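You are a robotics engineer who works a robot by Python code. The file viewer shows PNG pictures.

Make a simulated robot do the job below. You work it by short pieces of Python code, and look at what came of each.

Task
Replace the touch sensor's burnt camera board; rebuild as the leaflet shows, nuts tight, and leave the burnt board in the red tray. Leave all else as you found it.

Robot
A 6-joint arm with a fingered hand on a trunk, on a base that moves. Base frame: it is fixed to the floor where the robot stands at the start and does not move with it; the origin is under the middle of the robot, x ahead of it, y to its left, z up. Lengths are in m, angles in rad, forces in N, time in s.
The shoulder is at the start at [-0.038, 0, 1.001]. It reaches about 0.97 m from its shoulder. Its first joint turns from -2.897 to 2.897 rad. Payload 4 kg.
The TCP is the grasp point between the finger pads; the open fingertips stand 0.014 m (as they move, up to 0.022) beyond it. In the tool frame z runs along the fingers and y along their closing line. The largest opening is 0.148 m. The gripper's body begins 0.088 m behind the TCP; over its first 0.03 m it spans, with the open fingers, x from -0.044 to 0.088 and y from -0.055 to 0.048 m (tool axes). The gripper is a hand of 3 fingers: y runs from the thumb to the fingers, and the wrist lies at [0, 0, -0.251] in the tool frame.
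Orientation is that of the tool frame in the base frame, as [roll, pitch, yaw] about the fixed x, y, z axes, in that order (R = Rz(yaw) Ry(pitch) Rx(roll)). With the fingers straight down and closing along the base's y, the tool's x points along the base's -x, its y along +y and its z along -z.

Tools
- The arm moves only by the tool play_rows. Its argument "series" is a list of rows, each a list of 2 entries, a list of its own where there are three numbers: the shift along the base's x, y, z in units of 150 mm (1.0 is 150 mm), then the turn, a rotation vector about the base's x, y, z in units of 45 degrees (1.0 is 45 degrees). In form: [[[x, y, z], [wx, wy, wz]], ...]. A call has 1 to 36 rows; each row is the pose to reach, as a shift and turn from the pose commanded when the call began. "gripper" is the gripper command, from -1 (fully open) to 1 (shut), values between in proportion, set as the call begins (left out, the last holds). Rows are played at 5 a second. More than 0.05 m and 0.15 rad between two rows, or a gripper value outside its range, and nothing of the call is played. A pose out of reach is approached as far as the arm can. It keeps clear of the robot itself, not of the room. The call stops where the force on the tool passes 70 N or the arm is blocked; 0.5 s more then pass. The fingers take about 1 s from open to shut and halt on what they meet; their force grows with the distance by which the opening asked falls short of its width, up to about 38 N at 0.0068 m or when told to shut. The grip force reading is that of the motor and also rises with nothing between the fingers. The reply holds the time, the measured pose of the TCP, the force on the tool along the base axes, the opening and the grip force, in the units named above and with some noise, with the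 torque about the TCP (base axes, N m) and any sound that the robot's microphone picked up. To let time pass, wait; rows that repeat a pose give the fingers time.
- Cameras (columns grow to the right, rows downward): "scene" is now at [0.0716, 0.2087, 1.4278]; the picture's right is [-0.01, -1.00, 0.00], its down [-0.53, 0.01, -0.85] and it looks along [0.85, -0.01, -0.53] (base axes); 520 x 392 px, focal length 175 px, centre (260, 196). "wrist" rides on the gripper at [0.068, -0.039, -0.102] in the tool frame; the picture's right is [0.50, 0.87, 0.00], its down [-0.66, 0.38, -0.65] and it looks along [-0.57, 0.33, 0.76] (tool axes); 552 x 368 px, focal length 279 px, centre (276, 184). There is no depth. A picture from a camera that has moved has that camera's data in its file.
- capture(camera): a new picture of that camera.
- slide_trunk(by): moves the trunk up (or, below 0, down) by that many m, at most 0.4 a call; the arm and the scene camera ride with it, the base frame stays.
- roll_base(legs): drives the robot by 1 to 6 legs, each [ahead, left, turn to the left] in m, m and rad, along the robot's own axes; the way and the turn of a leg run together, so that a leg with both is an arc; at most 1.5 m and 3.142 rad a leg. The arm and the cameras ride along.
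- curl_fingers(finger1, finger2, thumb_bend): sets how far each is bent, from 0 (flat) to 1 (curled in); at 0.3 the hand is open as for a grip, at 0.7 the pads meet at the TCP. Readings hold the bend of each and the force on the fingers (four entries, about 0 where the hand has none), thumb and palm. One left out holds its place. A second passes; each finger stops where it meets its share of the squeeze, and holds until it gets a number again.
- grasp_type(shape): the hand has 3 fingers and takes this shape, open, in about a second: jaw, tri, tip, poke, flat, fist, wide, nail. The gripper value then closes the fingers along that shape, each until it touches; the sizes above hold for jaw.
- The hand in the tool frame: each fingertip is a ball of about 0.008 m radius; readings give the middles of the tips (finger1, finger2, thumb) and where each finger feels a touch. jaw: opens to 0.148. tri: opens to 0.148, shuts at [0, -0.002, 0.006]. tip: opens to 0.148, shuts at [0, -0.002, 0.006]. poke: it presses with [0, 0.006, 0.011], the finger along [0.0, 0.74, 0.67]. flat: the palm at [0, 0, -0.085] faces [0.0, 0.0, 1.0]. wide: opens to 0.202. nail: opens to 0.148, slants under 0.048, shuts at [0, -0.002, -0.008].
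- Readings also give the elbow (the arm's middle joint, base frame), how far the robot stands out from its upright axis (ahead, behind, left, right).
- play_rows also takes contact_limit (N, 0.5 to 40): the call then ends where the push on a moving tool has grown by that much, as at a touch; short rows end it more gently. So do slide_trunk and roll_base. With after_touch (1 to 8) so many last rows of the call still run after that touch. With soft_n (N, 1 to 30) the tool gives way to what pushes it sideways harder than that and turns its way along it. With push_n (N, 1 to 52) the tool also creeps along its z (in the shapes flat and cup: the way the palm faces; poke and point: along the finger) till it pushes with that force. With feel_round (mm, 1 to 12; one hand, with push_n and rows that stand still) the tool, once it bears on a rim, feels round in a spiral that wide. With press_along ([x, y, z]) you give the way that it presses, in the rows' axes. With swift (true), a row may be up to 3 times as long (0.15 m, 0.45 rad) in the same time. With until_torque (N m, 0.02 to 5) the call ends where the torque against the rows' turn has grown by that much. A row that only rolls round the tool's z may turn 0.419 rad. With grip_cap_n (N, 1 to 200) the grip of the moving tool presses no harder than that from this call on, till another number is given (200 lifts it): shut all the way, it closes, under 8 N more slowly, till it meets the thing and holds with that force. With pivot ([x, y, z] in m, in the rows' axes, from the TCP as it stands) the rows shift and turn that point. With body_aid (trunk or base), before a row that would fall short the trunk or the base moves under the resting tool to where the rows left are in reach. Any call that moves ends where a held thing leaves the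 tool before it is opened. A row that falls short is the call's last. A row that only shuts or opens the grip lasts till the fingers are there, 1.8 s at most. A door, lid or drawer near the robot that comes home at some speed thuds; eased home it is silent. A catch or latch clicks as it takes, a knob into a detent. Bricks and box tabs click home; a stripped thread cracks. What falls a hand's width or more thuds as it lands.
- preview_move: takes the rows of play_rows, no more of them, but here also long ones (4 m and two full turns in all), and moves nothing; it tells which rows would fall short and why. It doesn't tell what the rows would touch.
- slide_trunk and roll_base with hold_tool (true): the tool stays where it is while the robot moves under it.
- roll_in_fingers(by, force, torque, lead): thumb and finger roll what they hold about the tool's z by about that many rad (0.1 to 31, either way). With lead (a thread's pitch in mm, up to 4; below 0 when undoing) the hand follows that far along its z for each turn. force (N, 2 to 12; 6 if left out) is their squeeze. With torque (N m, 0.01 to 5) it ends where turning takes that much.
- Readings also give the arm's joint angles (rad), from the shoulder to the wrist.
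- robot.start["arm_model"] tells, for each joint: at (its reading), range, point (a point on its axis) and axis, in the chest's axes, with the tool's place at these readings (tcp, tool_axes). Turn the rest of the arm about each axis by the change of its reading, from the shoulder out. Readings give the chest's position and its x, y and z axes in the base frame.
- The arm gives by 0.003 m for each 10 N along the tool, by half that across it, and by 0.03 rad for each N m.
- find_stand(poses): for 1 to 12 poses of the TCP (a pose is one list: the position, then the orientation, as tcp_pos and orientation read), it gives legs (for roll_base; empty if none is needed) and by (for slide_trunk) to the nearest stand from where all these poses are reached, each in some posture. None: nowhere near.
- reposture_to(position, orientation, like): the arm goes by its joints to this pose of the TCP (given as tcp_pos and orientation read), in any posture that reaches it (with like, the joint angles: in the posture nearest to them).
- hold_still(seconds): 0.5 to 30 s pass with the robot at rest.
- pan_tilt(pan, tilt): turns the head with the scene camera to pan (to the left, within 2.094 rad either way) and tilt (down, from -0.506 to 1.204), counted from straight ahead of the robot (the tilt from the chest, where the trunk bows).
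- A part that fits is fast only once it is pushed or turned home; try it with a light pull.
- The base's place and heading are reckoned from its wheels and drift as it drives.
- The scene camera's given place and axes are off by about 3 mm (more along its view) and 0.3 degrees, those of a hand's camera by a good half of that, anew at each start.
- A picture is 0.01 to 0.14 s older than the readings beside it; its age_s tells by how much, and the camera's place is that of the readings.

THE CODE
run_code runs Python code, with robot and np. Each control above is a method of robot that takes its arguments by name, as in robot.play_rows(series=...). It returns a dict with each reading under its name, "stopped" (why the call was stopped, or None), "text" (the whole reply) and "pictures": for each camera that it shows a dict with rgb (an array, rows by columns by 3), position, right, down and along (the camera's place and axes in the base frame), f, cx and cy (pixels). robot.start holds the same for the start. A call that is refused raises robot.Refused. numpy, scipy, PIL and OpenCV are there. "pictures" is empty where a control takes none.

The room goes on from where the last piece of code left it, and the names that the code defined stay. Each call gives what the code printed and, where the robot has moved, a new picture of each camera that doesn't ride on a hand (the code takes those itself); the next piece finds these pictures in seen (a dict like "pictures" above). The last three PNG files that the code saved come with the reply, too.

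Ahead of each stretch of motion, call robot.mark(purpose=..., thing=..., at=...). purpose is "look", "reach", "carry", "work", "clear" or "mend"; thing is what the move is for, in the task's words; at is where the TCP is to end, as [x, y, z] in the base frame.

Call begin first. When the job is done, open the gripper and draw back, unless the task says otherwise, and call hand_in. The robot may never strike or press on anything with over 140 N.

Request:
begin()

```text
The code runs in /workdir/runs/start0.
t: 0.0
tcp_pos: [0.3824, -0.1788, 0.9443]
orientation: [3.141, -0.001, -3.141]
contact_force: [-0.2, -1.0, -0.2]
moment: [0.02, -0.02, 0.03]
gripper_width: 0.1478
gripper_force: 0.0
shape: jaw
bend: [0.3, 0.3, 0.3]
finger forces: [0.0, 0.0, 0.0, 0.0, 0.0, 0.0]
fingertips: [[0.0709, 0.0415, 0.0056], [-0.0711, 0.0404, 0.0062], [-0.0004, -0.0817, 0.0055]]
joint angles: [0.447, 0.113, 0.0, 1.845, 0.099, 1.007, -2.063]
elbow: [0.1068, -0.0356, 1.3506]
trunk travel left (down, up): [-0.15, 0.167]
robot x, y, heading: [0.0005, 0.0024, -0.004]
stands out: [0.465, 0.316, 0.336, 0.27]
chest position: [-0.0676, 0.0002, 1.0072]
chest axes: [[0.9806, 0.0, -0.196], [0.0, 1.0, 0.0], [0.196, 0.0, 0.9806]]
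head pan, tilt: [-0.014, 0.553]
at 0 s; pictures: scene
```

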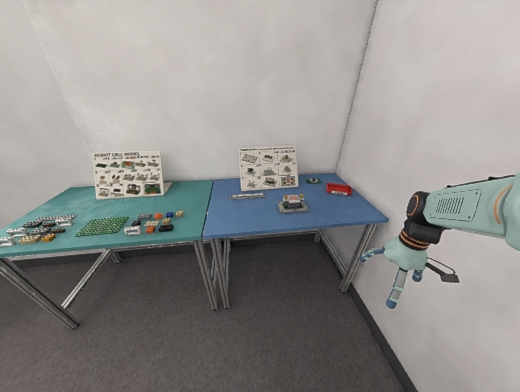

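```python
import pprint
from PIL import Image
s=robot.start
for k,v in s.items():
    if k not in('pictures','text'): print(k, v)
p=s['pictures']['scene']
print({k:v for k,v in p.items() if k!='rgb'})
im=Image.fromarray(p['rgb'])
im.crop((200,130,400,250)).resize((1200,720),Image.LANCZOS).save('a.png')
```

```text
stopped None
t 0.0
tcp_pos [0.3824, -0.1788, 0.9443]
orientation [3.141, -0.001, -3.141]
contact_force [-0.2, -1.0, -0.2]
moment [0.02, -0.02, 0.03]
gripper_width 0.1478
gripper_force 0.0
shape jaw
bend [0.3, 0.3, 0.3]
finger forces [0.0, 0.0, 0.0, 0.0, 0.0, 0.0]
fingertips [[0.0709, 0.0415, 0.0056], [-0.0711, 0.0404, 0.0062], [-0.0004, -0.0817, 0.0055]]
joint angles [0.447, 0.113, 0.0, 1.845, 0.099, 1.007, -2.063]
elbow [0.1068, -0.0356, 1.3506]
trunk travel left (down, up) [-0.15, 0.167]
robot x, y, heading [0.0005, 0.0024, -0.004]
stands out [0.465, 0.316, 0.336, 0.27]
chest position [-0.0676, 0.0002, 1.0072]
chest axes [[0.9806, 0.0, -0.196], [0.0, 1.0, 0.0], [0.196, 0.0, 0.9806]]
head pan, tilt [-0.014, 0.553]
arm_model {'at': [0.44611, 0.11432, 0.0, 1.84394, 0.10018, 1.00705, -2.0628], 'range': [[-2.86234, 2.86234], [-1.46608, 2.05949], [0.0, 0.0], [0.03491, 2.56563], [-2.86234, 2.86234], [-2.00713, 2.00713], [-3.00197, 3.00197]], 'point': [[0.03, 0.0, -0.1675], [0.03, 0.0, 0.0], [0.0416, -0.0055, 0.1116], [0.1026, -0.0347, 0.3676], [0.2079, -0.0851, 0.361], [0.4042, -0.1789, 0.2722], [0.4179, -0.179, 0.2036]], 'axis': [[0.0, 0.0, -1.0], [0.4314, 0.9022, 0.0], [0.0, 0.0, 0.0], [0.4314, 0.9022, 0.0], [0.8353, -0.3994, -0.3779], [0.4633, 0.8813, 0.0926], [0.196, -0.0001, -0.9806]], 'slides': [False, False, False, False, False, False, False], 'tcp': [0.4534, -0.179, 0.0264], 'tool_axes': [[-0.9806, 0.0001, -0.196], [0.0001, 1.0, 0.0], [0.196, -0.0001, -0.9806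]]}
{'position': array([0.0716, 0.2087, 1.4278]), 'right': array([-0.0146, -0.9999,  0.    ]), 'down': array([-0.5254,  0.0076, -0.8508]), 'along': array([ 0.8507, -0.0124, -0.5255]), 'f': 175.2, 'cx': 260.0, 'cy': 196.0, 'age_s': 0.019}
at 0 s; pictures: a.png
```

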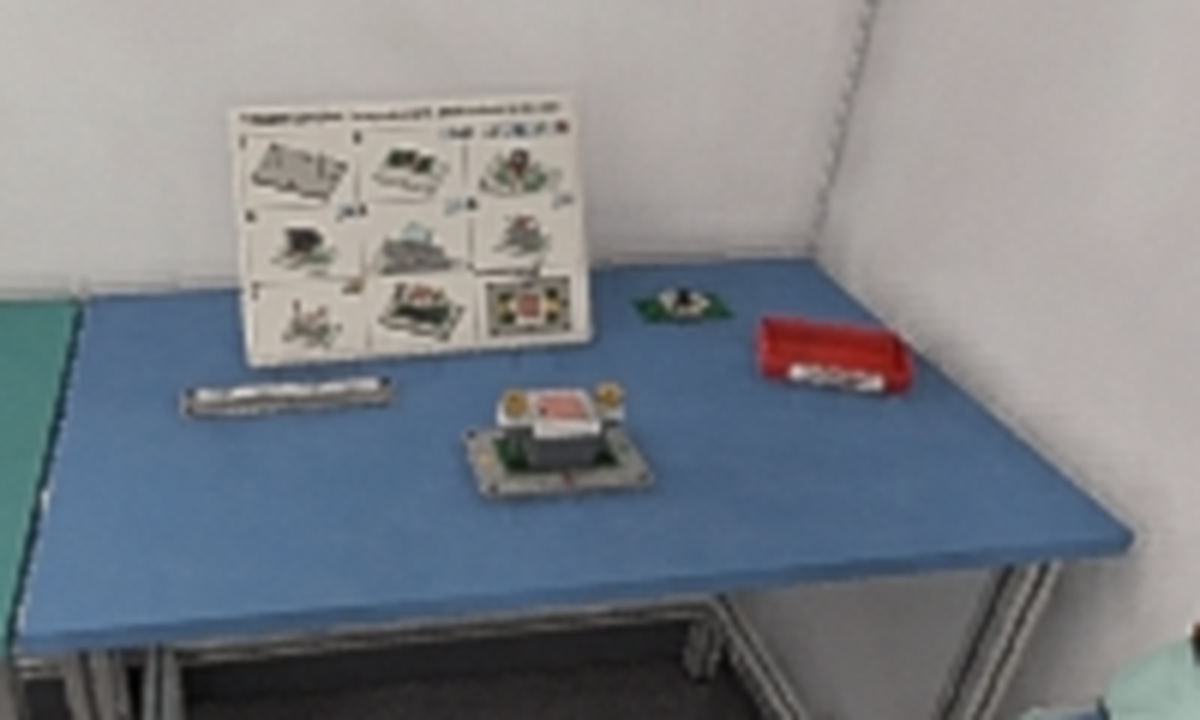

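```python
def ray(p,u,v):
    d=p['along']+p['right']*(u-p['cx'])/p['f']+p['down']*(v-p['cy'])/p['f']
    return np.array(p['position']),d/np.linalg.norm(d)
def onz(p,u,v,z):
    o,d=ray(p,u,v); return o+d*(z-o[2])/d[2]
def proj(p,X):
    d=np.array(X)-p['position']; z=d@p['along']
    return np.array([p['cx']+p['f']*(d@p['right'])/z,p['cy']+p['f']*(d@p['down'])/z])
np.set_printoptions(precision=4,suppress=True)
for n,uv in dict(fr=(343,291),fl=(226,307),fl2=(214,309),wall1=(410,391),wall2=(352,290),wall3=(290,243),wall4=(100,254)).items(): print(n,onz(p,*uv,0))
for z in (0.7,0.75,0.8,0.85):
    print(z)
    for n,uv in dict(fr=(388.5,219),fl=(203,236),br=(336,173),bl=(213.5,180),sensor=(293,207),tray=(339,192),board=(314,181),strip=(248,197),leafl=(241,191),leafr=(298,187)).items(): print('  ',n,onz(p,*uv,z))
im.resize((1560,1176),Image.LANCZOS).save('a.png')
```

```text
fr [ 0.8802 -0.4886  0.    ]
fl [0.7699 0.4588 0.    ]
fl2 [0.757  0.5477 0.    ]
wall1 [ 0.3173 -0.6252  0.    ]
wall2 [ 0.8875 -0.5668  0.    ]
wall3 [ 1.4113 -0.1353  0.    ]
wall4 [1.2923 1.8065 0.    ]
0.7
   fr [ 0.9523 -0.642   0.7   ]
   fl [0.8153 0.5269 0.7   ]
   br [ 1.678  -0.5777  0.7   ]
   bl [1.5385 0.6187 0.7   ]
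   sensor [ 1.0961 -0.0431  0.7   ]
   tray [ 1.3028 -0.4578  0.7   ]
   board [ 1.5045 -0.3078  0.7   ]
   strip [1.2363 0.2857 0.7   ]
   leafl [1.3309 0.3478 0.7   ]
   leafr [ 1.3927 -0.1382  0.7   ]
0.75
   fr [ 0.8918 -0.5835  0.75  ]
   fl [0.7642 0.505  0.75  ]
   br [ 1.5676 -0.5237  0.75  ]
   bl [1.4377 0.5906 0.75  ]
   sensor [ 1.0258 -0.0258  0.75  ]
   tray [ 1.2182 -0.412   0.75  ]
   board [ 1.406  -0.2723  0.75  ]
   strip [1.1562 0.2804 0.75  ]
   leafl [1.2444 0.3383 0.75  ]
   leafr [ 1.3019 -0.1144  0.75  ]
0.8
   fr [ 0.8313 -0.5251  0.8   ]
   fl [0.7131 0.4831 0.8   ]
   br [ 1.4573 -0.4697  0.8   ]
   bl [1.3369 0.5624 0.8   ]
   sensor [ 0.9554 -0.0085  0.8   ]
   tray [ 1.1336 -0.3662  0.8   ]
   board [ 1.3076 -0.2368  0.8   ]
   strip [1.0762 0.2751 0.8   ]
   leafl [1.1579 0.3287 0.8   ]
   leafr [ 1.2111 -0.0906  0.8   ]
0.85
   fr [ 0.7708 -0.4667  0.85  ]
   fl [0.662  0.4613 0.85  ]
   br [ 1.3469 -0.4156  0.85  ]
   bl [1.2362 0.5342 0.85  ]
   sensor [0.885  0.0088 0.85  ]
   tray [ 1.049  -0.3204  0.85  ]
   board [ 1.2092 -0.2013  0.85  ]
   strip [0.9962 0.2699 0.85  ]
   leafl [1.0714 0.3192 0.85  ]
   leafr [ 1.1204 -0.0667  0.85  ]
at 0 s; pictures: a.png
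```

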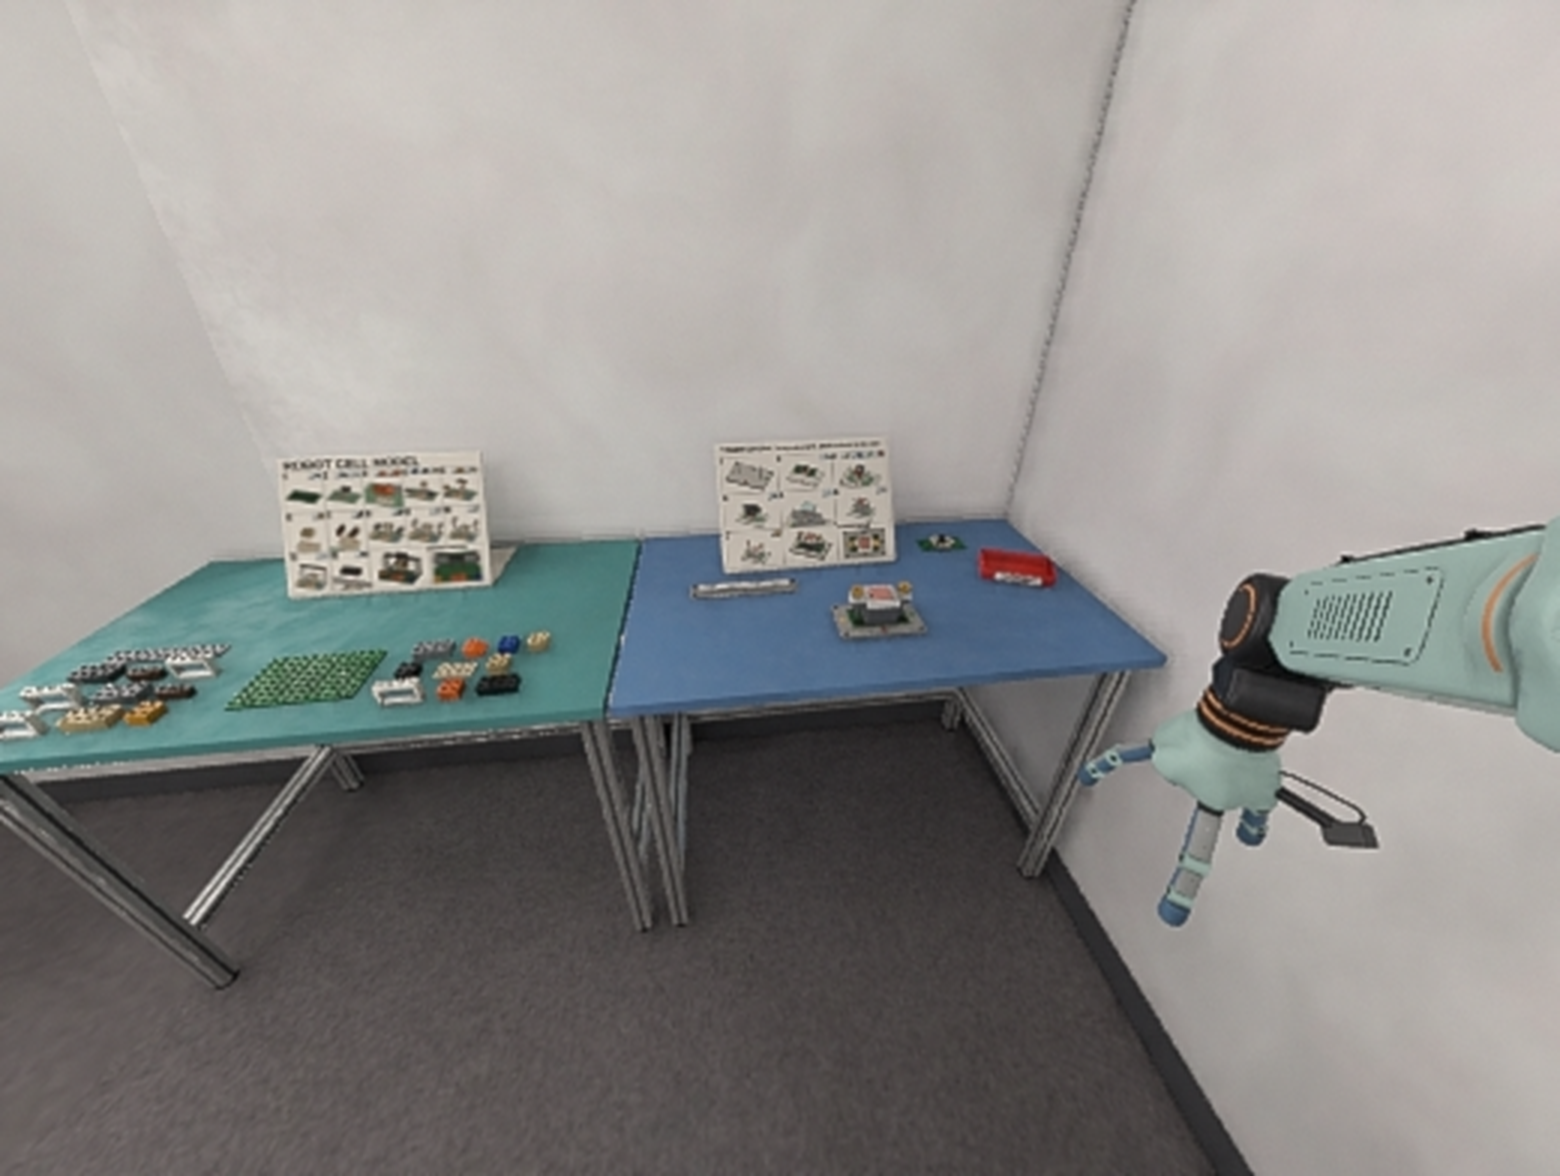

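```python
P=[[0.97,-0.01,0.85,np.pi,0,np.pi+0.11],[1.33,-0.245,0.80,np.pi,0,np.pi+0.11],[1.15,-0.37,0.83,np.pi,0,np.pi+0.11],[1.09,0.27,0.80,np.pi,0,np.pi+0.11]]
for Q in (P,P[:1],P[1:2],[P[0],P[2]]):
    r=robot.find_stand(poses=Q); print(r['text'] if 'text' in r else r)
r=robot.capture(camera='wrist'); print(r['text'])
w=r['pictures']['wrist']; print({k:v for k,v in w.items() if k!='rgb'})
Image.fromarray(w['rgb']).save('w.png')
```

```text
legs: [[0.825, -0.15, 0.0], [0.0, 0.0, 0.262]]
by: -0.1
legs: [[0.45, 0.0, 0.0]]
by: 0.0
legs: [[0.825, -0.075, 0.0], [0.0, 0.0, 0.262]]
by: -0.1
legs: [[0.675, -0.15, 0.0]]
by: 0.0
taken
{'position': array([ 0.3141, -0.2178,  1.0466]), 'right': array([-0.4982,  0.8671, -0.0002]), 'down': array([0.6567, 0.3774, 0.6529]), 'along': array([ 0.5662,  0.3252, -0.7574]), 'f': 278.7, 'cx': 276.0, 'cy': 184.0, 'age_s': 0.015}
at 0 s; pictures: scene, w.png
```

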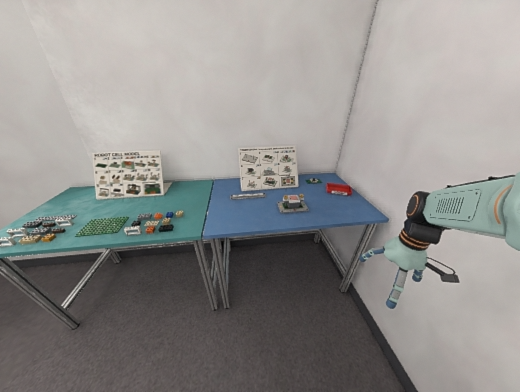

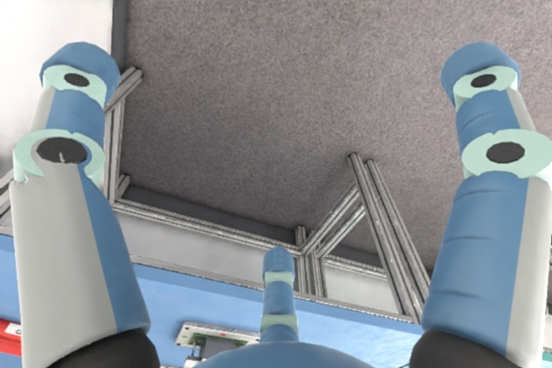

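```python
def tri(obs):
    A=np.zeros((3,3));b=np.zeros(3);rs=[]
    for p,u,v in obs:
        o,d=ray(p,u,v);M=np.eye(3)-np.outer(d,d);A+=M;b+=M@o;rs.append((o,M))
    X=np.linalg.solve(A,b)
    return X,[round(float(np.linalg.norm(M@(X-o))),4) for o,M in rs]
def avg(cam,n=8):
    L=[robot.capture(camera=cam)['pictures'][cam] for i in range(n)]
    p=dict(L[0]); p['rgb']=np.mean([l['rgb'].astype(float) for l in L],0).round().astype(np.uint8)
    for k in('position','right','down','along'): p[k]=np.mean([l[k] for l in L],0)
    return p
from PIL import ImageDraw
def crop(p,box,sc,name,grid=10,pts=None,gamma=1.0):
    a=p['rgb']
    if gamma!=1: a=(255*(a/255.)**gamma).astype(np.uint8)
    im=Image.fromarray(a).crop(box); im=im.resize((int(im.width*sc),int(im.height*sc)),Image.BICUBIC)
    d=ImageDraw.Draw(im)
    if grid:
        for x in range(-(-box[0]//grid)*grid,box[2],grid):
            X=(x-box[0])*sc; d.line([(X,0),(X,8)],fill=(255,0,255)); d.text((X+2,8),str(x),fill=(255,0,255))
        for y in range(-(-box[1]//grid)*grid,box[3],grid):
            Y=(y-box[1])*sc; d.line([(0,Y),(8,Y)],fill=(255,0,255)); d.text((10,Y-4),str(y),fill=(255,0,255))
    if pts is not None:
        for X in pts:
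            u,v=proj(p,X); u=(u-box[0])*sc; v=(v-box[1])*sc
            d.line([(u-4,v),(u+4,v)],fill=(255,0,0)); d.line([(u,v-4),(u,v+4)],fill=(255,0,0))
    im.save(name)
s0=avg('scene'); w0=avg('wrist')
crop(s0,(220,135,360,225),9,'a.png'); crop(w0,(0,220,300,368),4,'b.png',20)
print(robot.capture(camera='scene')['t'] if 't' in r else '')
```

```text
at 0 s; pictures: a.png, b.png
```

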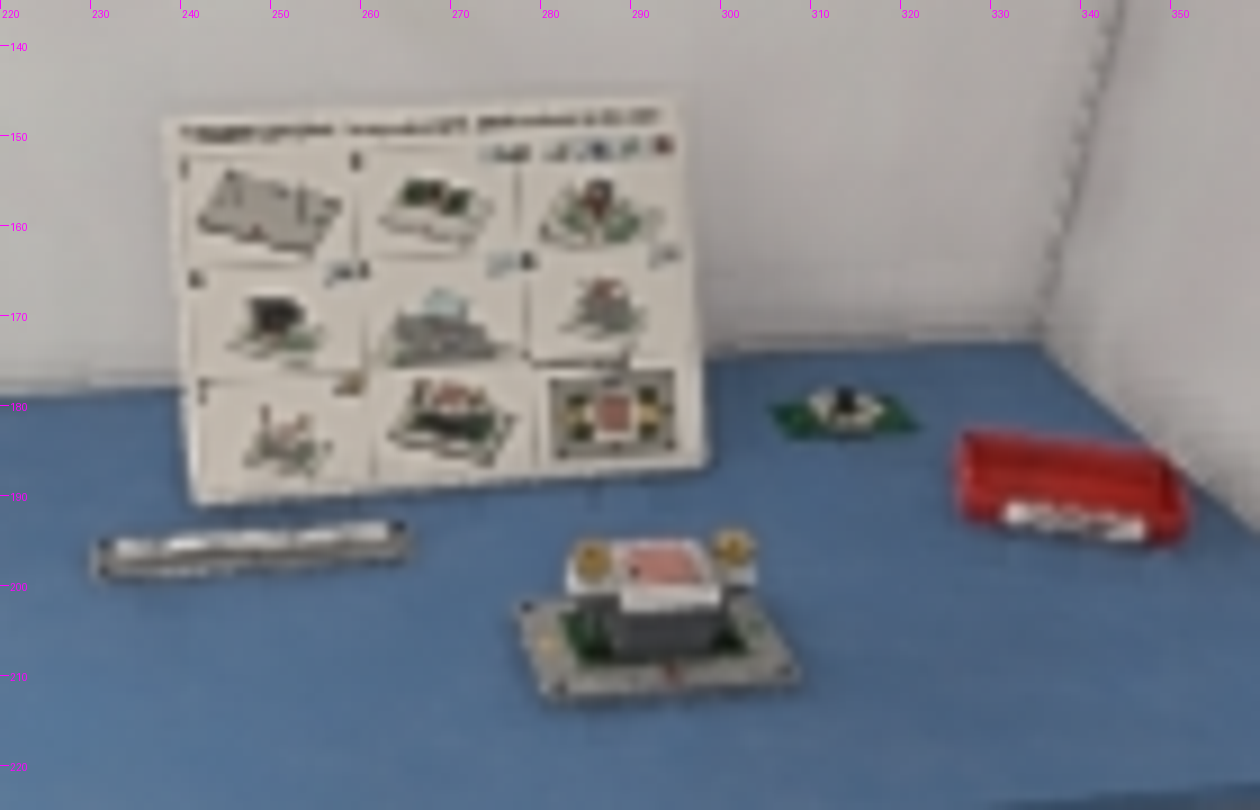

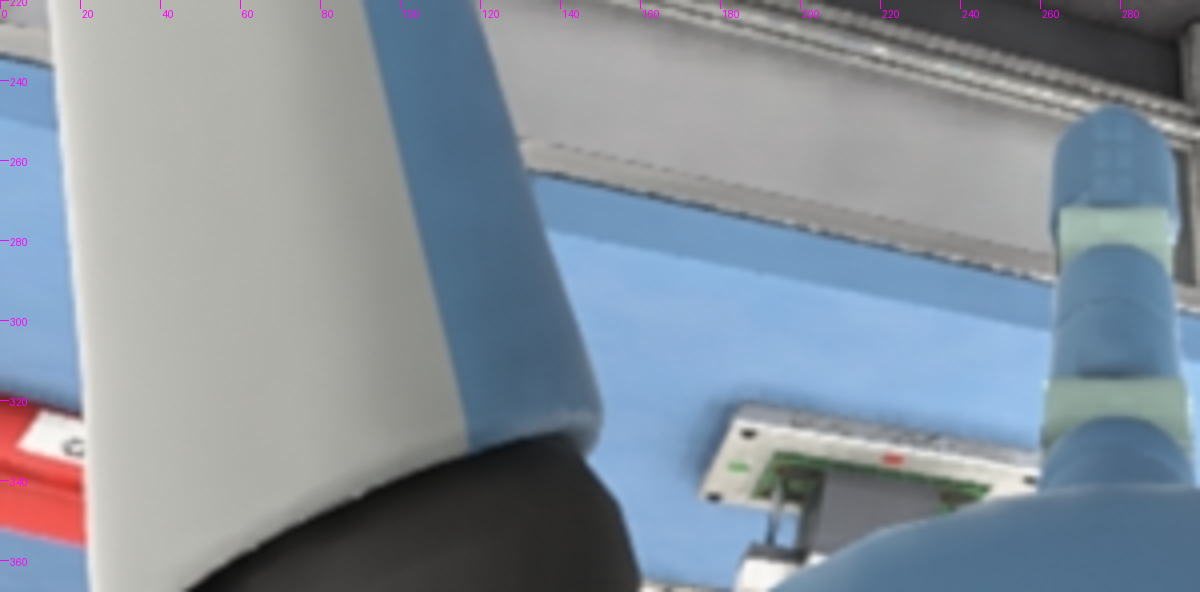

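```python
print(tri([(s0,294.7,209.7),(w0,223.3,334.8)]))
print(tri([(s0,307,209.3),(w0,187,328.3)]))
print(tri([(s0,282.2,211.3),(w0,257.5,340)]))
for z in (0.76,0.78,0.8,0.82):
    print(z,[onz(s0,*uv,z)[:2] for uv in[(388.5,219),(203,236)]],[onz(w0,*uv,z)[:2] for uv in[(138,277.5),(261,302)]])
```

```text
(array([ 0.9038, -0.007 ,  0.8143]), [0.0024, 0.0024])
(array([ 0.9104, -0.0821,  0.813 ]), [0.0012, 0.0012])
(array([0.892 , 0.0676, 0.8135]), [0.0012, 0.0012])
0.76 [array([ 0.8797, -0.5719]), array([0.754 , 0.5006])] [array([ 0.8642, -0.2058]), array([0.8332, 0.0434])]
0.78 [array([ 0.8555, -0.5485]), array([0.7336, 0.4919])] [array([ 0.8258, -0.2067]), array([0.7969, 0.0252])]
0.8 [array([ 0.8313, -0.5251]), array([0.7131, 0.4831])] [array([ 0.7875, -0.2075]), array([0.7607, 0.0069])]
0.82 [array([ 0.8071, -0.5017]), array([0.6927, 0.4744])] [array([ 0.7491, -0.2083]), array([ 0.7245, -0.0113])]
at 0 s; pictures: none, as the robot has not moved
```

```python
robot.mark(purpose='look',thing='touch sensor on the table',at=[0.382,-0.179,0.944])
r=robot.pan_tilt(pan=-0.1,tilt=0.95); print(r['text'])
s1=avg('scene',4)
crop(s1,(0,0,520,392),2.5,'a.png',40)
```

```text
t: 1.3
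tcp_pos: [0.3824, -0.1788, 0.9443]
orientation: [3.141, -0.001, -3.141]
contact_force: [-0.6, -0.5, -0.1]
moment: [0.02, 0.0, 0.01]
gripper_width: 0.1478
gripper_force: 0.0
shape: jaw
bend: [0.3, 0.3, 0.3]
finger forces: [0.1, 0.0, 0.0, 0.0, 0.0, 0.0]
fingertips: [[0.0709, 0.0415, 0.0056], [-0.0711, 0.0404, 0.0062], [-0.0004, -0.0817, 0.0055]]
joint angles: [0.447, 0.113, 0.0, 1.845, 0.099, 1.007, -2.063]
elbow: [0.1068, -0.0356, 1.3506]
trunk travel left (down, up): [-0.15, 0.167]
robot x, y, heading: [0.0005, 0.0024, -0.004]
stands out: [0.465, 0.316, 0.341, 0.27]
chest position: [-0.0676, 0.0002, 1.0072]
chest axes: [[0.9806, 0.0, -0.196], [0.0, 1.0, 0.0], [0.196, 0.0, 0.9806]]
head pan, tilt: [-0.101, 0.951]
at 1 s; pictures: scene, a.png
```

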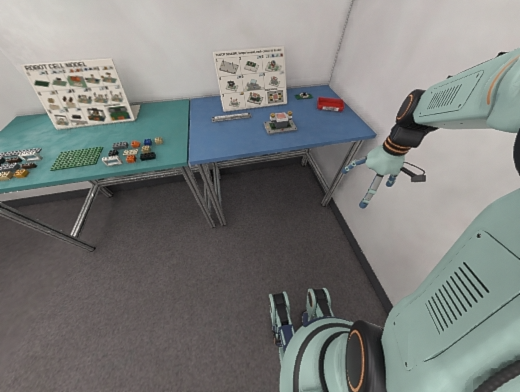

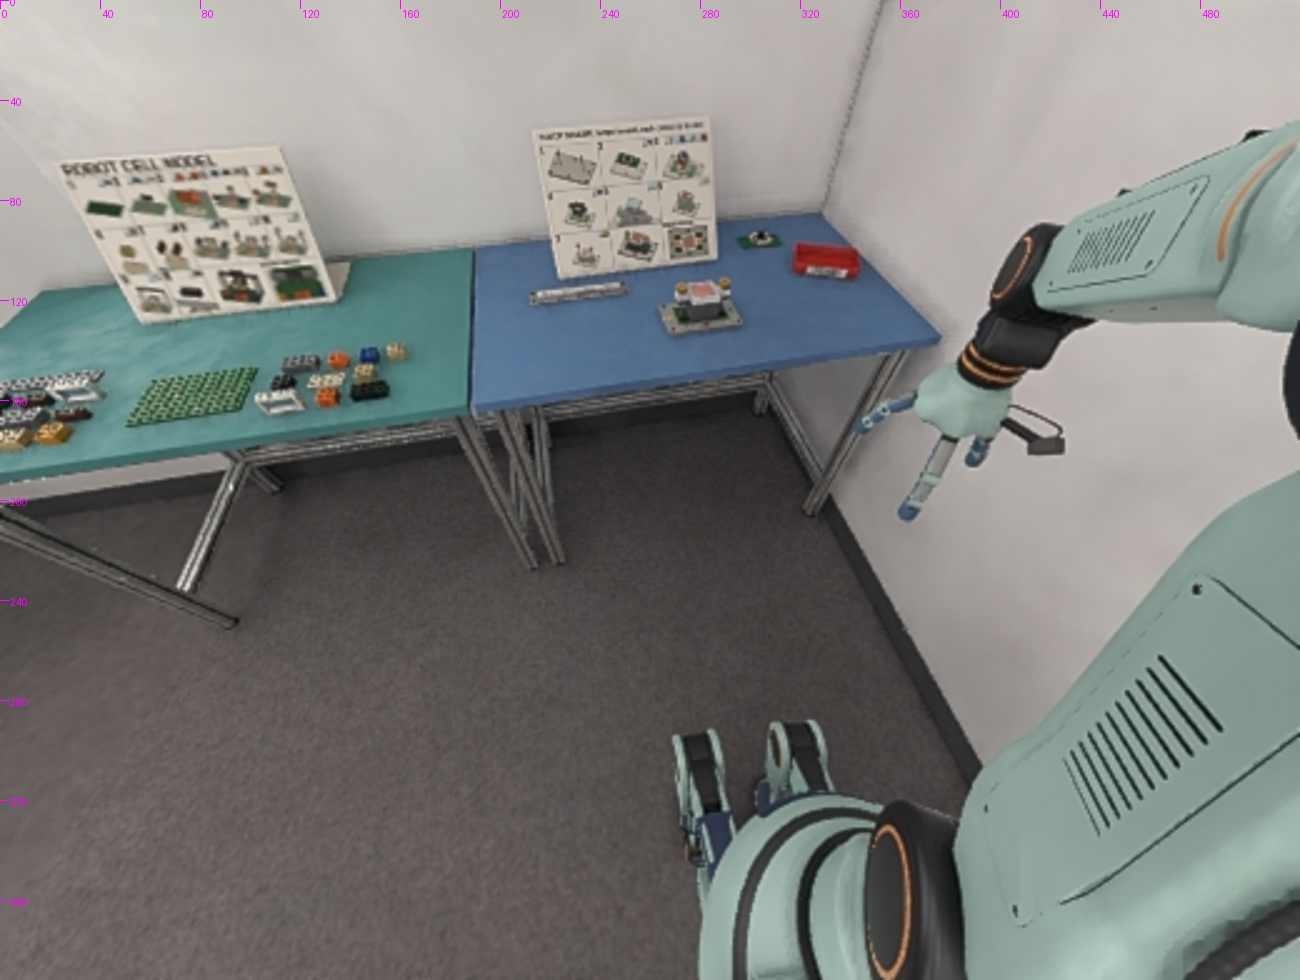

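```python
print(s1['position'])
for z in (0.3,0.4,0.5,0.6): print('knee',z,onz(s1,280,292,z),onz(s1,318,288,z))
for z in (0.7,0.75,0.8,0.85,0.9,0.95): print('drum',z,[onz(s1,*uv,z)[:2] for uv in[(280,380),(290,342),(310,322),(330,317),(352,320)]])
for yaw in (0,np.pi/2,np.pi,-np.pi/2):
  for pit in (0,):
    r=robot.find_stand(poses=[[1.30,-0.235,0.81,np.pi,pit,yaw+0.117]]); print(yaw,r['text'].replace('\n',' '))
crop(s1,(200,40,360,145),8,'a.png')
crop(s1,(240,270,400,392),6,'b.png',gamma=0.7)
```

```text
[0.0542 0.2028 1.3951]
knee 0.3 [0.1737 0.0797 0.3   ] [ 0.1719 -0.1348  0.3   ]
knee 0.4 [0.1627 0.091  0.4   ] [ 0.1611 -0.1039  0.4   ]
knee 0.5 [0.1518 0.1022 0.5   ] [ 0.1504 -0.0731  0.5   ]
knee 0.6 [0.1409 0.1135 0.6   ] [ 0.1396 -0.0423  0.6   ]
drum 0.7 [array([-0.084 ,  0.1607]), array([-0.0064,  0.1167]), array([0.036 , 0.0427]), array([ 0.0424, -0.0258]), array([ 0.0275, -0.094 ])]
drum 0.75 [array([-0.074 ,  0.1637]), array([-0.0021,  0.1229]), array([0.0373, 0.0542]), array([ 0.0433, -0.0093]), array([ 0.0294, -0.0727])]
drum 0.8 [array([-0.0641,  0.1667]), array([0.0023, 0.1291]), array([0.0386, 0.0658]), array([0.0441, 0.0071]), array([ 0.0313, -0.0513])]
drum 0.85 [array([-0.0542,  0.1698]), array([0.0066, 0.1353]), array([0.0399, 0.0773]), array([0.045 , 0.0236]), array([ 0.0333, -0.03  ])]
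drum 0.9 [array([-0.0442,  0.1728]), array([0.011 , 0.1415]), array([0.0412, 0.0888]), array([0.0458, 0.04  ]), array([ 0.0352, -0.0086])]
drum 0.95 [array([-0.0343,  0.1758]), array([0.0154, 0.1477]), array([0.0425, 0.1003]), array([0.0467, 0.0564]), array([0.0371, 0.0127])]
0 legs: [[0.825, 0.0, 0.0], [0.0, 0.0, 0.262]] by: -0.1
1.5707963267948966 legs: [[0.825, 0.0, 0.0], [0.0, 0.0, 0.262]] by: -0.1
3.141592653589793 legs: [[0.825, 0.0, 0.0], [0.0, 0.0, 0.262]] by: -0.1
-1.5707963267948966 legs: [[0.825, 0.0, 0.0], [0.0, 0.0, 0.262]] by: -0.1
at 1 s; pictures: scene, a.png, b.png
```

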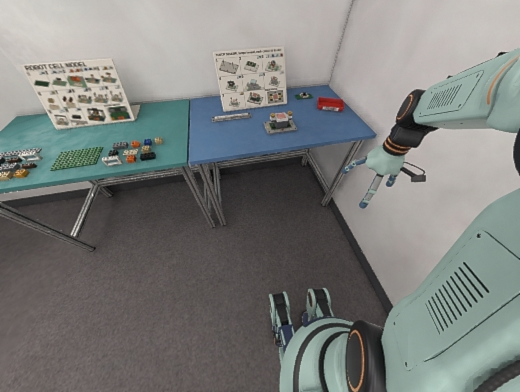

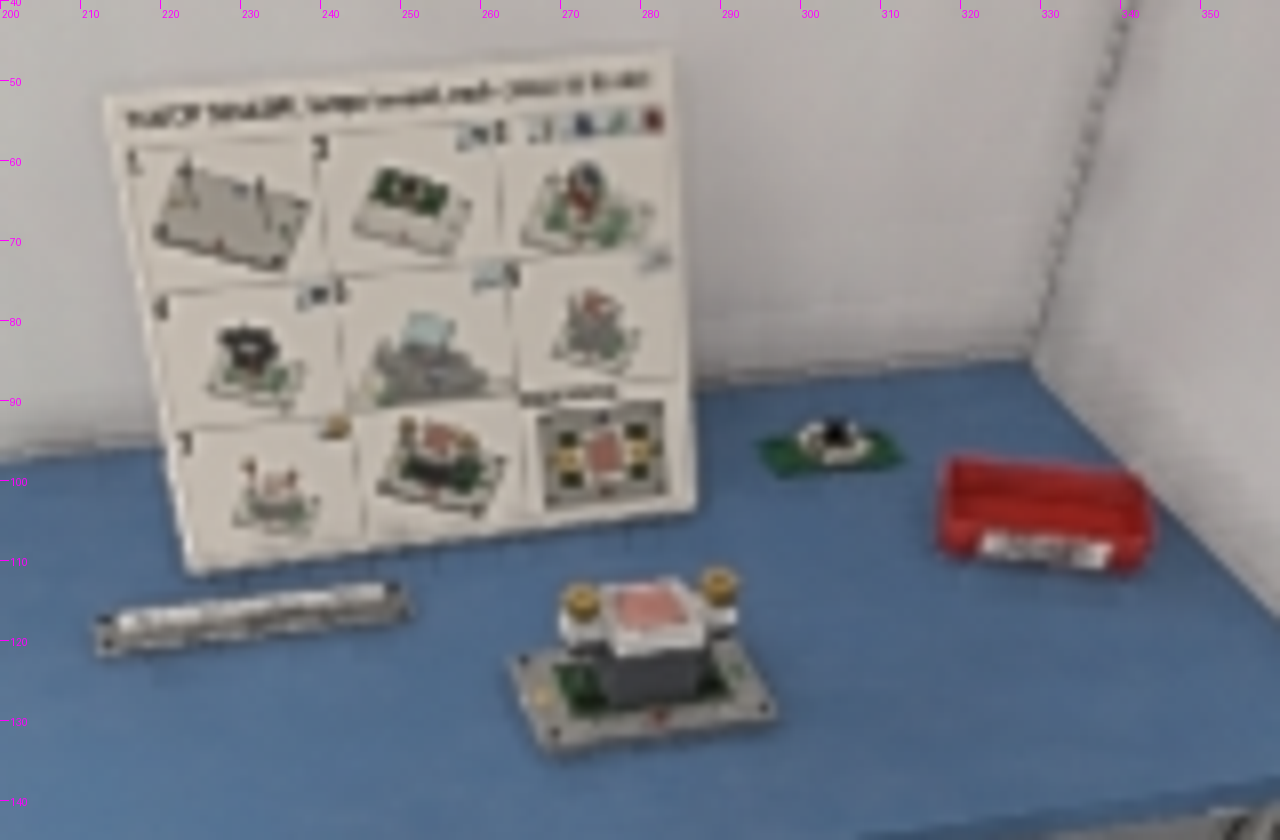

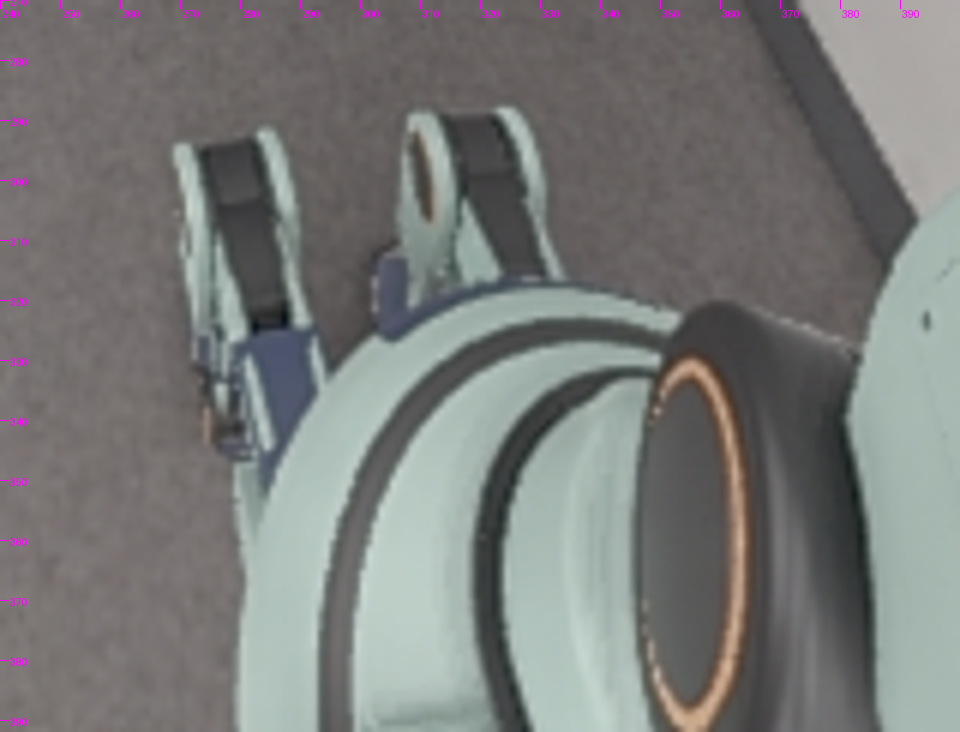

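```python
from scipy.spatial.transform import Rotation as Rot
def Rof(o): return Rot.from_euler('xyz',o)
cur=np.array([0.3824,-0.1788,0.9443])
for tgt in ([0.58,-0.1,0.81],[0.62,-0.1,0.81],[0.64,-0.1,0.81],[0.66,-0.1,0.81],[0.68,-0.1,0.81],[0.62,-0.1,0.9],[0.28,0.15,0.82],[0.28,0.15,0.97],[0.2,0.0,0.81],[0.2,0.3,0.81]):
    r=robot.preview_move(series=[[list((np.array(tgt)-cur)/0.15),[0,0,0]]]); print(tgt,r['text'].replace('\n',' | '))
```

```text
[0.58, -0.1, 0.81] every row is in reach | fingertips at the last pose, as now bent (base frame): [[0.509, -0.059, 0.803], [0.651, -0.059, 0.803], [0.58, -0.182, 0.803]]
[0.62, -0.1, 0.81] every row is in reach | fingertips at the last pose, as now bent (base frame): [[0.549, -0.059, 0.803], [0.691, -0.059, 0.803], [0.62, -0.182, 0.803]]
[0.64, -0.1, 0.81] every row is in reach | fingertips at the last pose, as now bent (base frame): [[0.569, -0.059, 0.803], [0.711, -0.059, 0.803], [0.64, -0.182, 0.803]]
[0.66, -0.1, 0.81] every row is in reach | fingertips at the last pose, as now bent (base frame): [[0.589, -0.059, 0.803], [0.731, -0.059, 0.803], [0.66, -0.182, 0.803]]
[0.68, -0.1, 0.81] would fall short: row 1 (row 1: the arm is stretched; short by 0.004 m and 0.0 rad; the last pose is in reach with the trunk moved by 0.05 m; with body_aid the robot looks for a place from which the rows are in reach) | fingertips at the last pose, as now bent (base frame): [[0.609, -0.059, 0.803], [0.751, -0.059, 0.803], [0.68, -0.182, 0.803]]
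[0.62, -0.1, 0.9] every row is in reach | fingertips at the last pose, as now bent (base frame): [[0.549, -0.059, 0.893], [0.691, -0.059, 0.893], [0.62, -0.182, 0.893]]
[0.28, 0.15, 0.82] every row is in reach | fingertips at the last pose, as now bent (base frame): [[0.209, 0.191, 0.813], [0.351, 0.191, 0.813], [0.28, 0.068, 0.813]]
[0.28, 0.15, 0.97] every row is in reach | fingertips at the last pose, as now bent (base frame): [[0.209, 0.191, 0.963], [0.351, 0.191, 0.963], [0.28, 0.068, 0.963]]
[0.2, 0.0, 0.81] would fall short: row 1 (row 1: joint 3 at its end (1 is at the shoulder); short by 0.044 m and 0.0 rad; the last pose is in reach with the trunk moved by -0.15 m; with body_aid the robot looks for a place from which the rows are in reach) | fingertips at the last pose, as now bent (base frame): [[0.129, 0.041, 0.803], [0.271, 0.041, 0.803], [0.2, -0.082, 0.803]]
[0.2, 0.3, 0.81] every row is in reach | fingertips at the last pose, as now bent (base frame): [[0.129, 0.341, 0.803], [0.271, 0.341, 0.803], [0.2, 0.218, 0.803]]
at 1 s; pictures: scene
```

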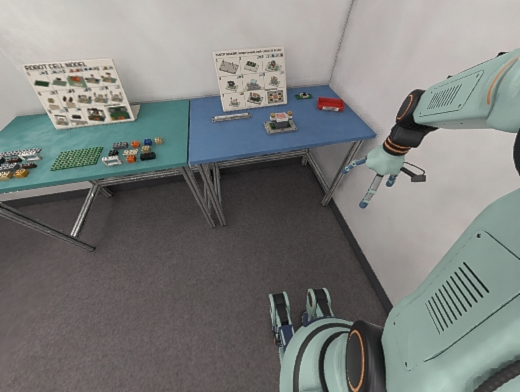

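```python
robot.mark(purpose='reach',thing='touch sensor',at=[1.055,-0.298,0.944])
r=robot.roll_base(legs=[[0.640,-0.203,0.121]]); print(r['text'])
s2=avg('scene',6); w2=avg('wrist',4)
crop(s2,(0,0,520,392),2.5,'a.png',40)
crop(w2,(0,0,552,368),2,'b.png',40)
```

```text
t: 5.0
tcp_pos: [1.0556, -0.2967, 0.9438]
orientation: [3.141, -0.002, -3.022]
contact_force: [-0.2, -0.4, -0.2]
moment: [-0.02, -0.02, 0.03]
gripper_width: 0.1478
gripper_force: 0.1
shape: jaw
bend: [0.3, 0.3, 0.3]
finger forces: [0.0, 0.1, 0.0, 0.0, 0.0, 0.1]
fingertips: [[0.0709, 0.0415, 0.0056], [-0.0711, 0.0404, 0.0062], [-0.0004, -0.0817, 0.0055]]
joint angles: [0.447, 0.113, 0.0, 1.843, 0.099, 1.007, -2.063]
elbow: [0.7646, -0.1855, 1.3453]
trunk travel left (down, up): [-0.15, 0.167]
robot x, y, heading: [0.6545, -0.1668, 0.121]
stands out: [0.465, 0.316, 0.342, 0.27]
chest position: [0.5882, -0.172, 1.0064]
chest axes: [[0.9738, 0.1161, -0.1953], [-0.1184, 0.993, -0.0002], [0.194, 0.0233, 0.9807]]
head pan, tilt: [-0.101, 0.949]
at 5 s; pictures: scene, a.png, b.png
```

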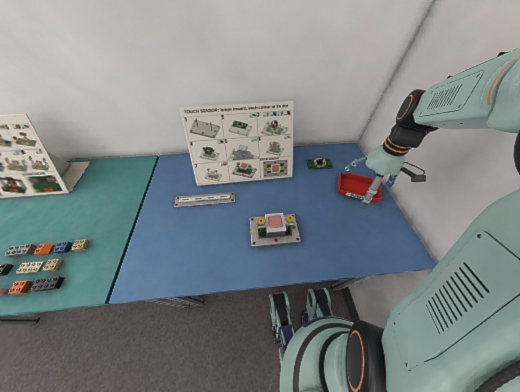

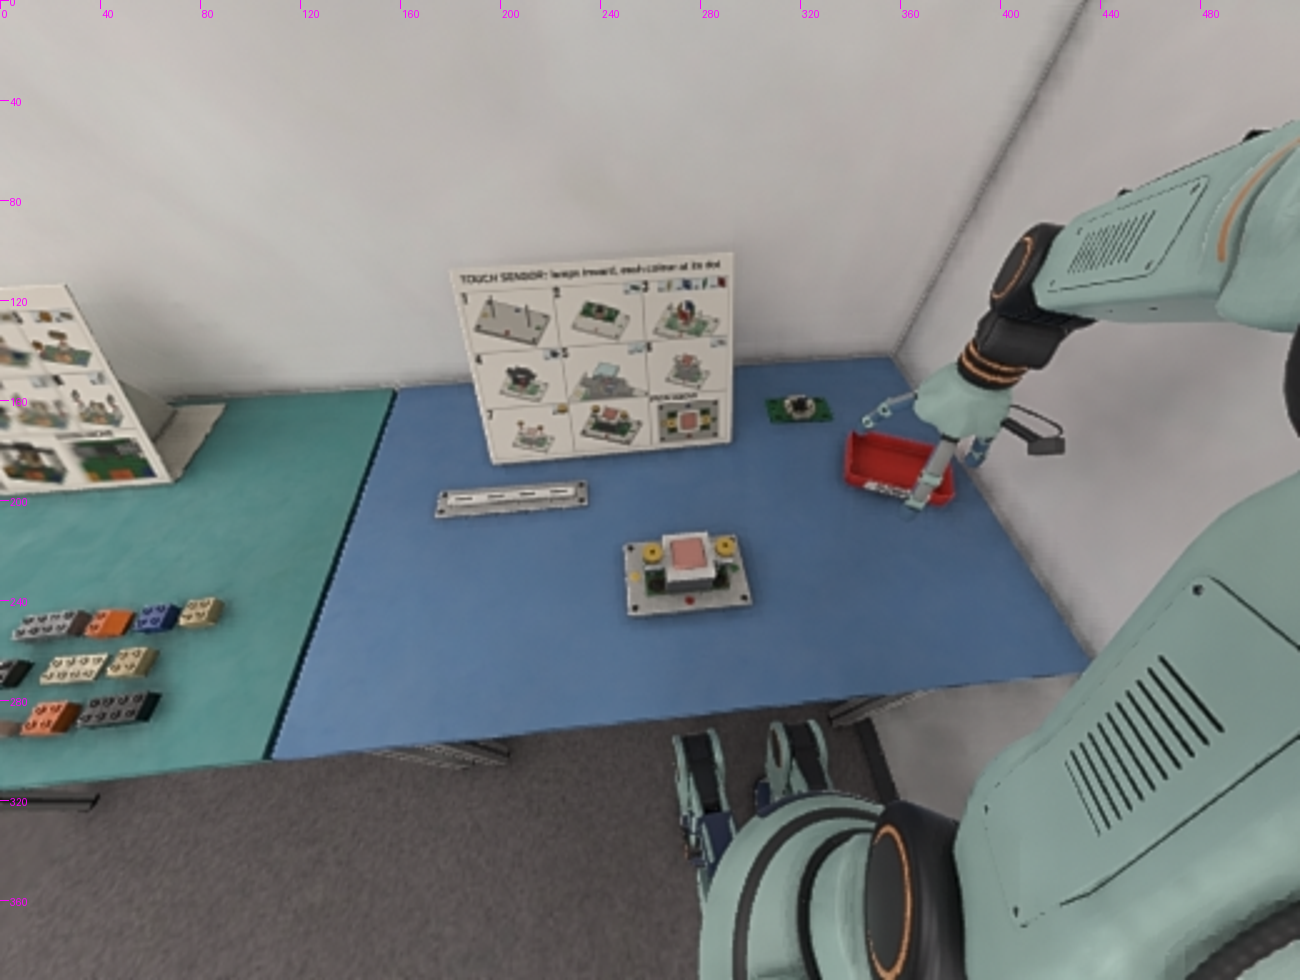

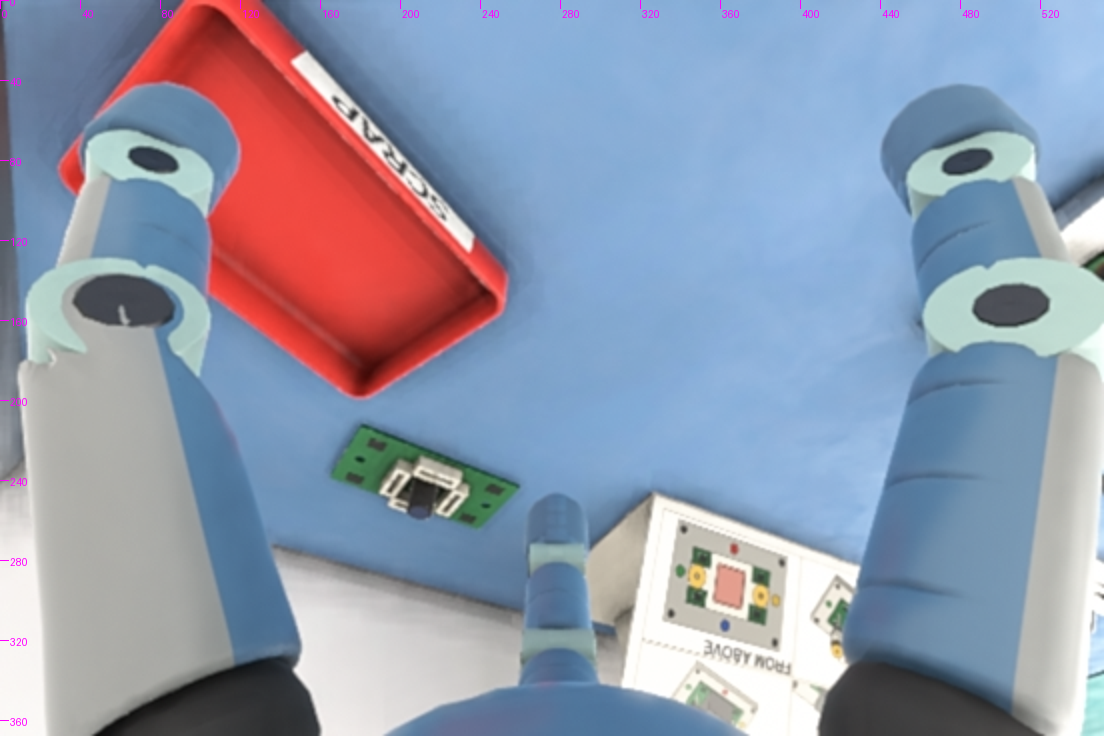

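```python
s2=avg('scene',20); w2=avg('wrist',10)
crop(s2,(175,95,300,190),11,'a.png')
crop(s2,(168,185,310,252),10,'b.png')
crop(w2,(150,190,430,368),5,'c.png',20)
```

```text
at 5 s; pictures: a.png, b.png, c.png
```

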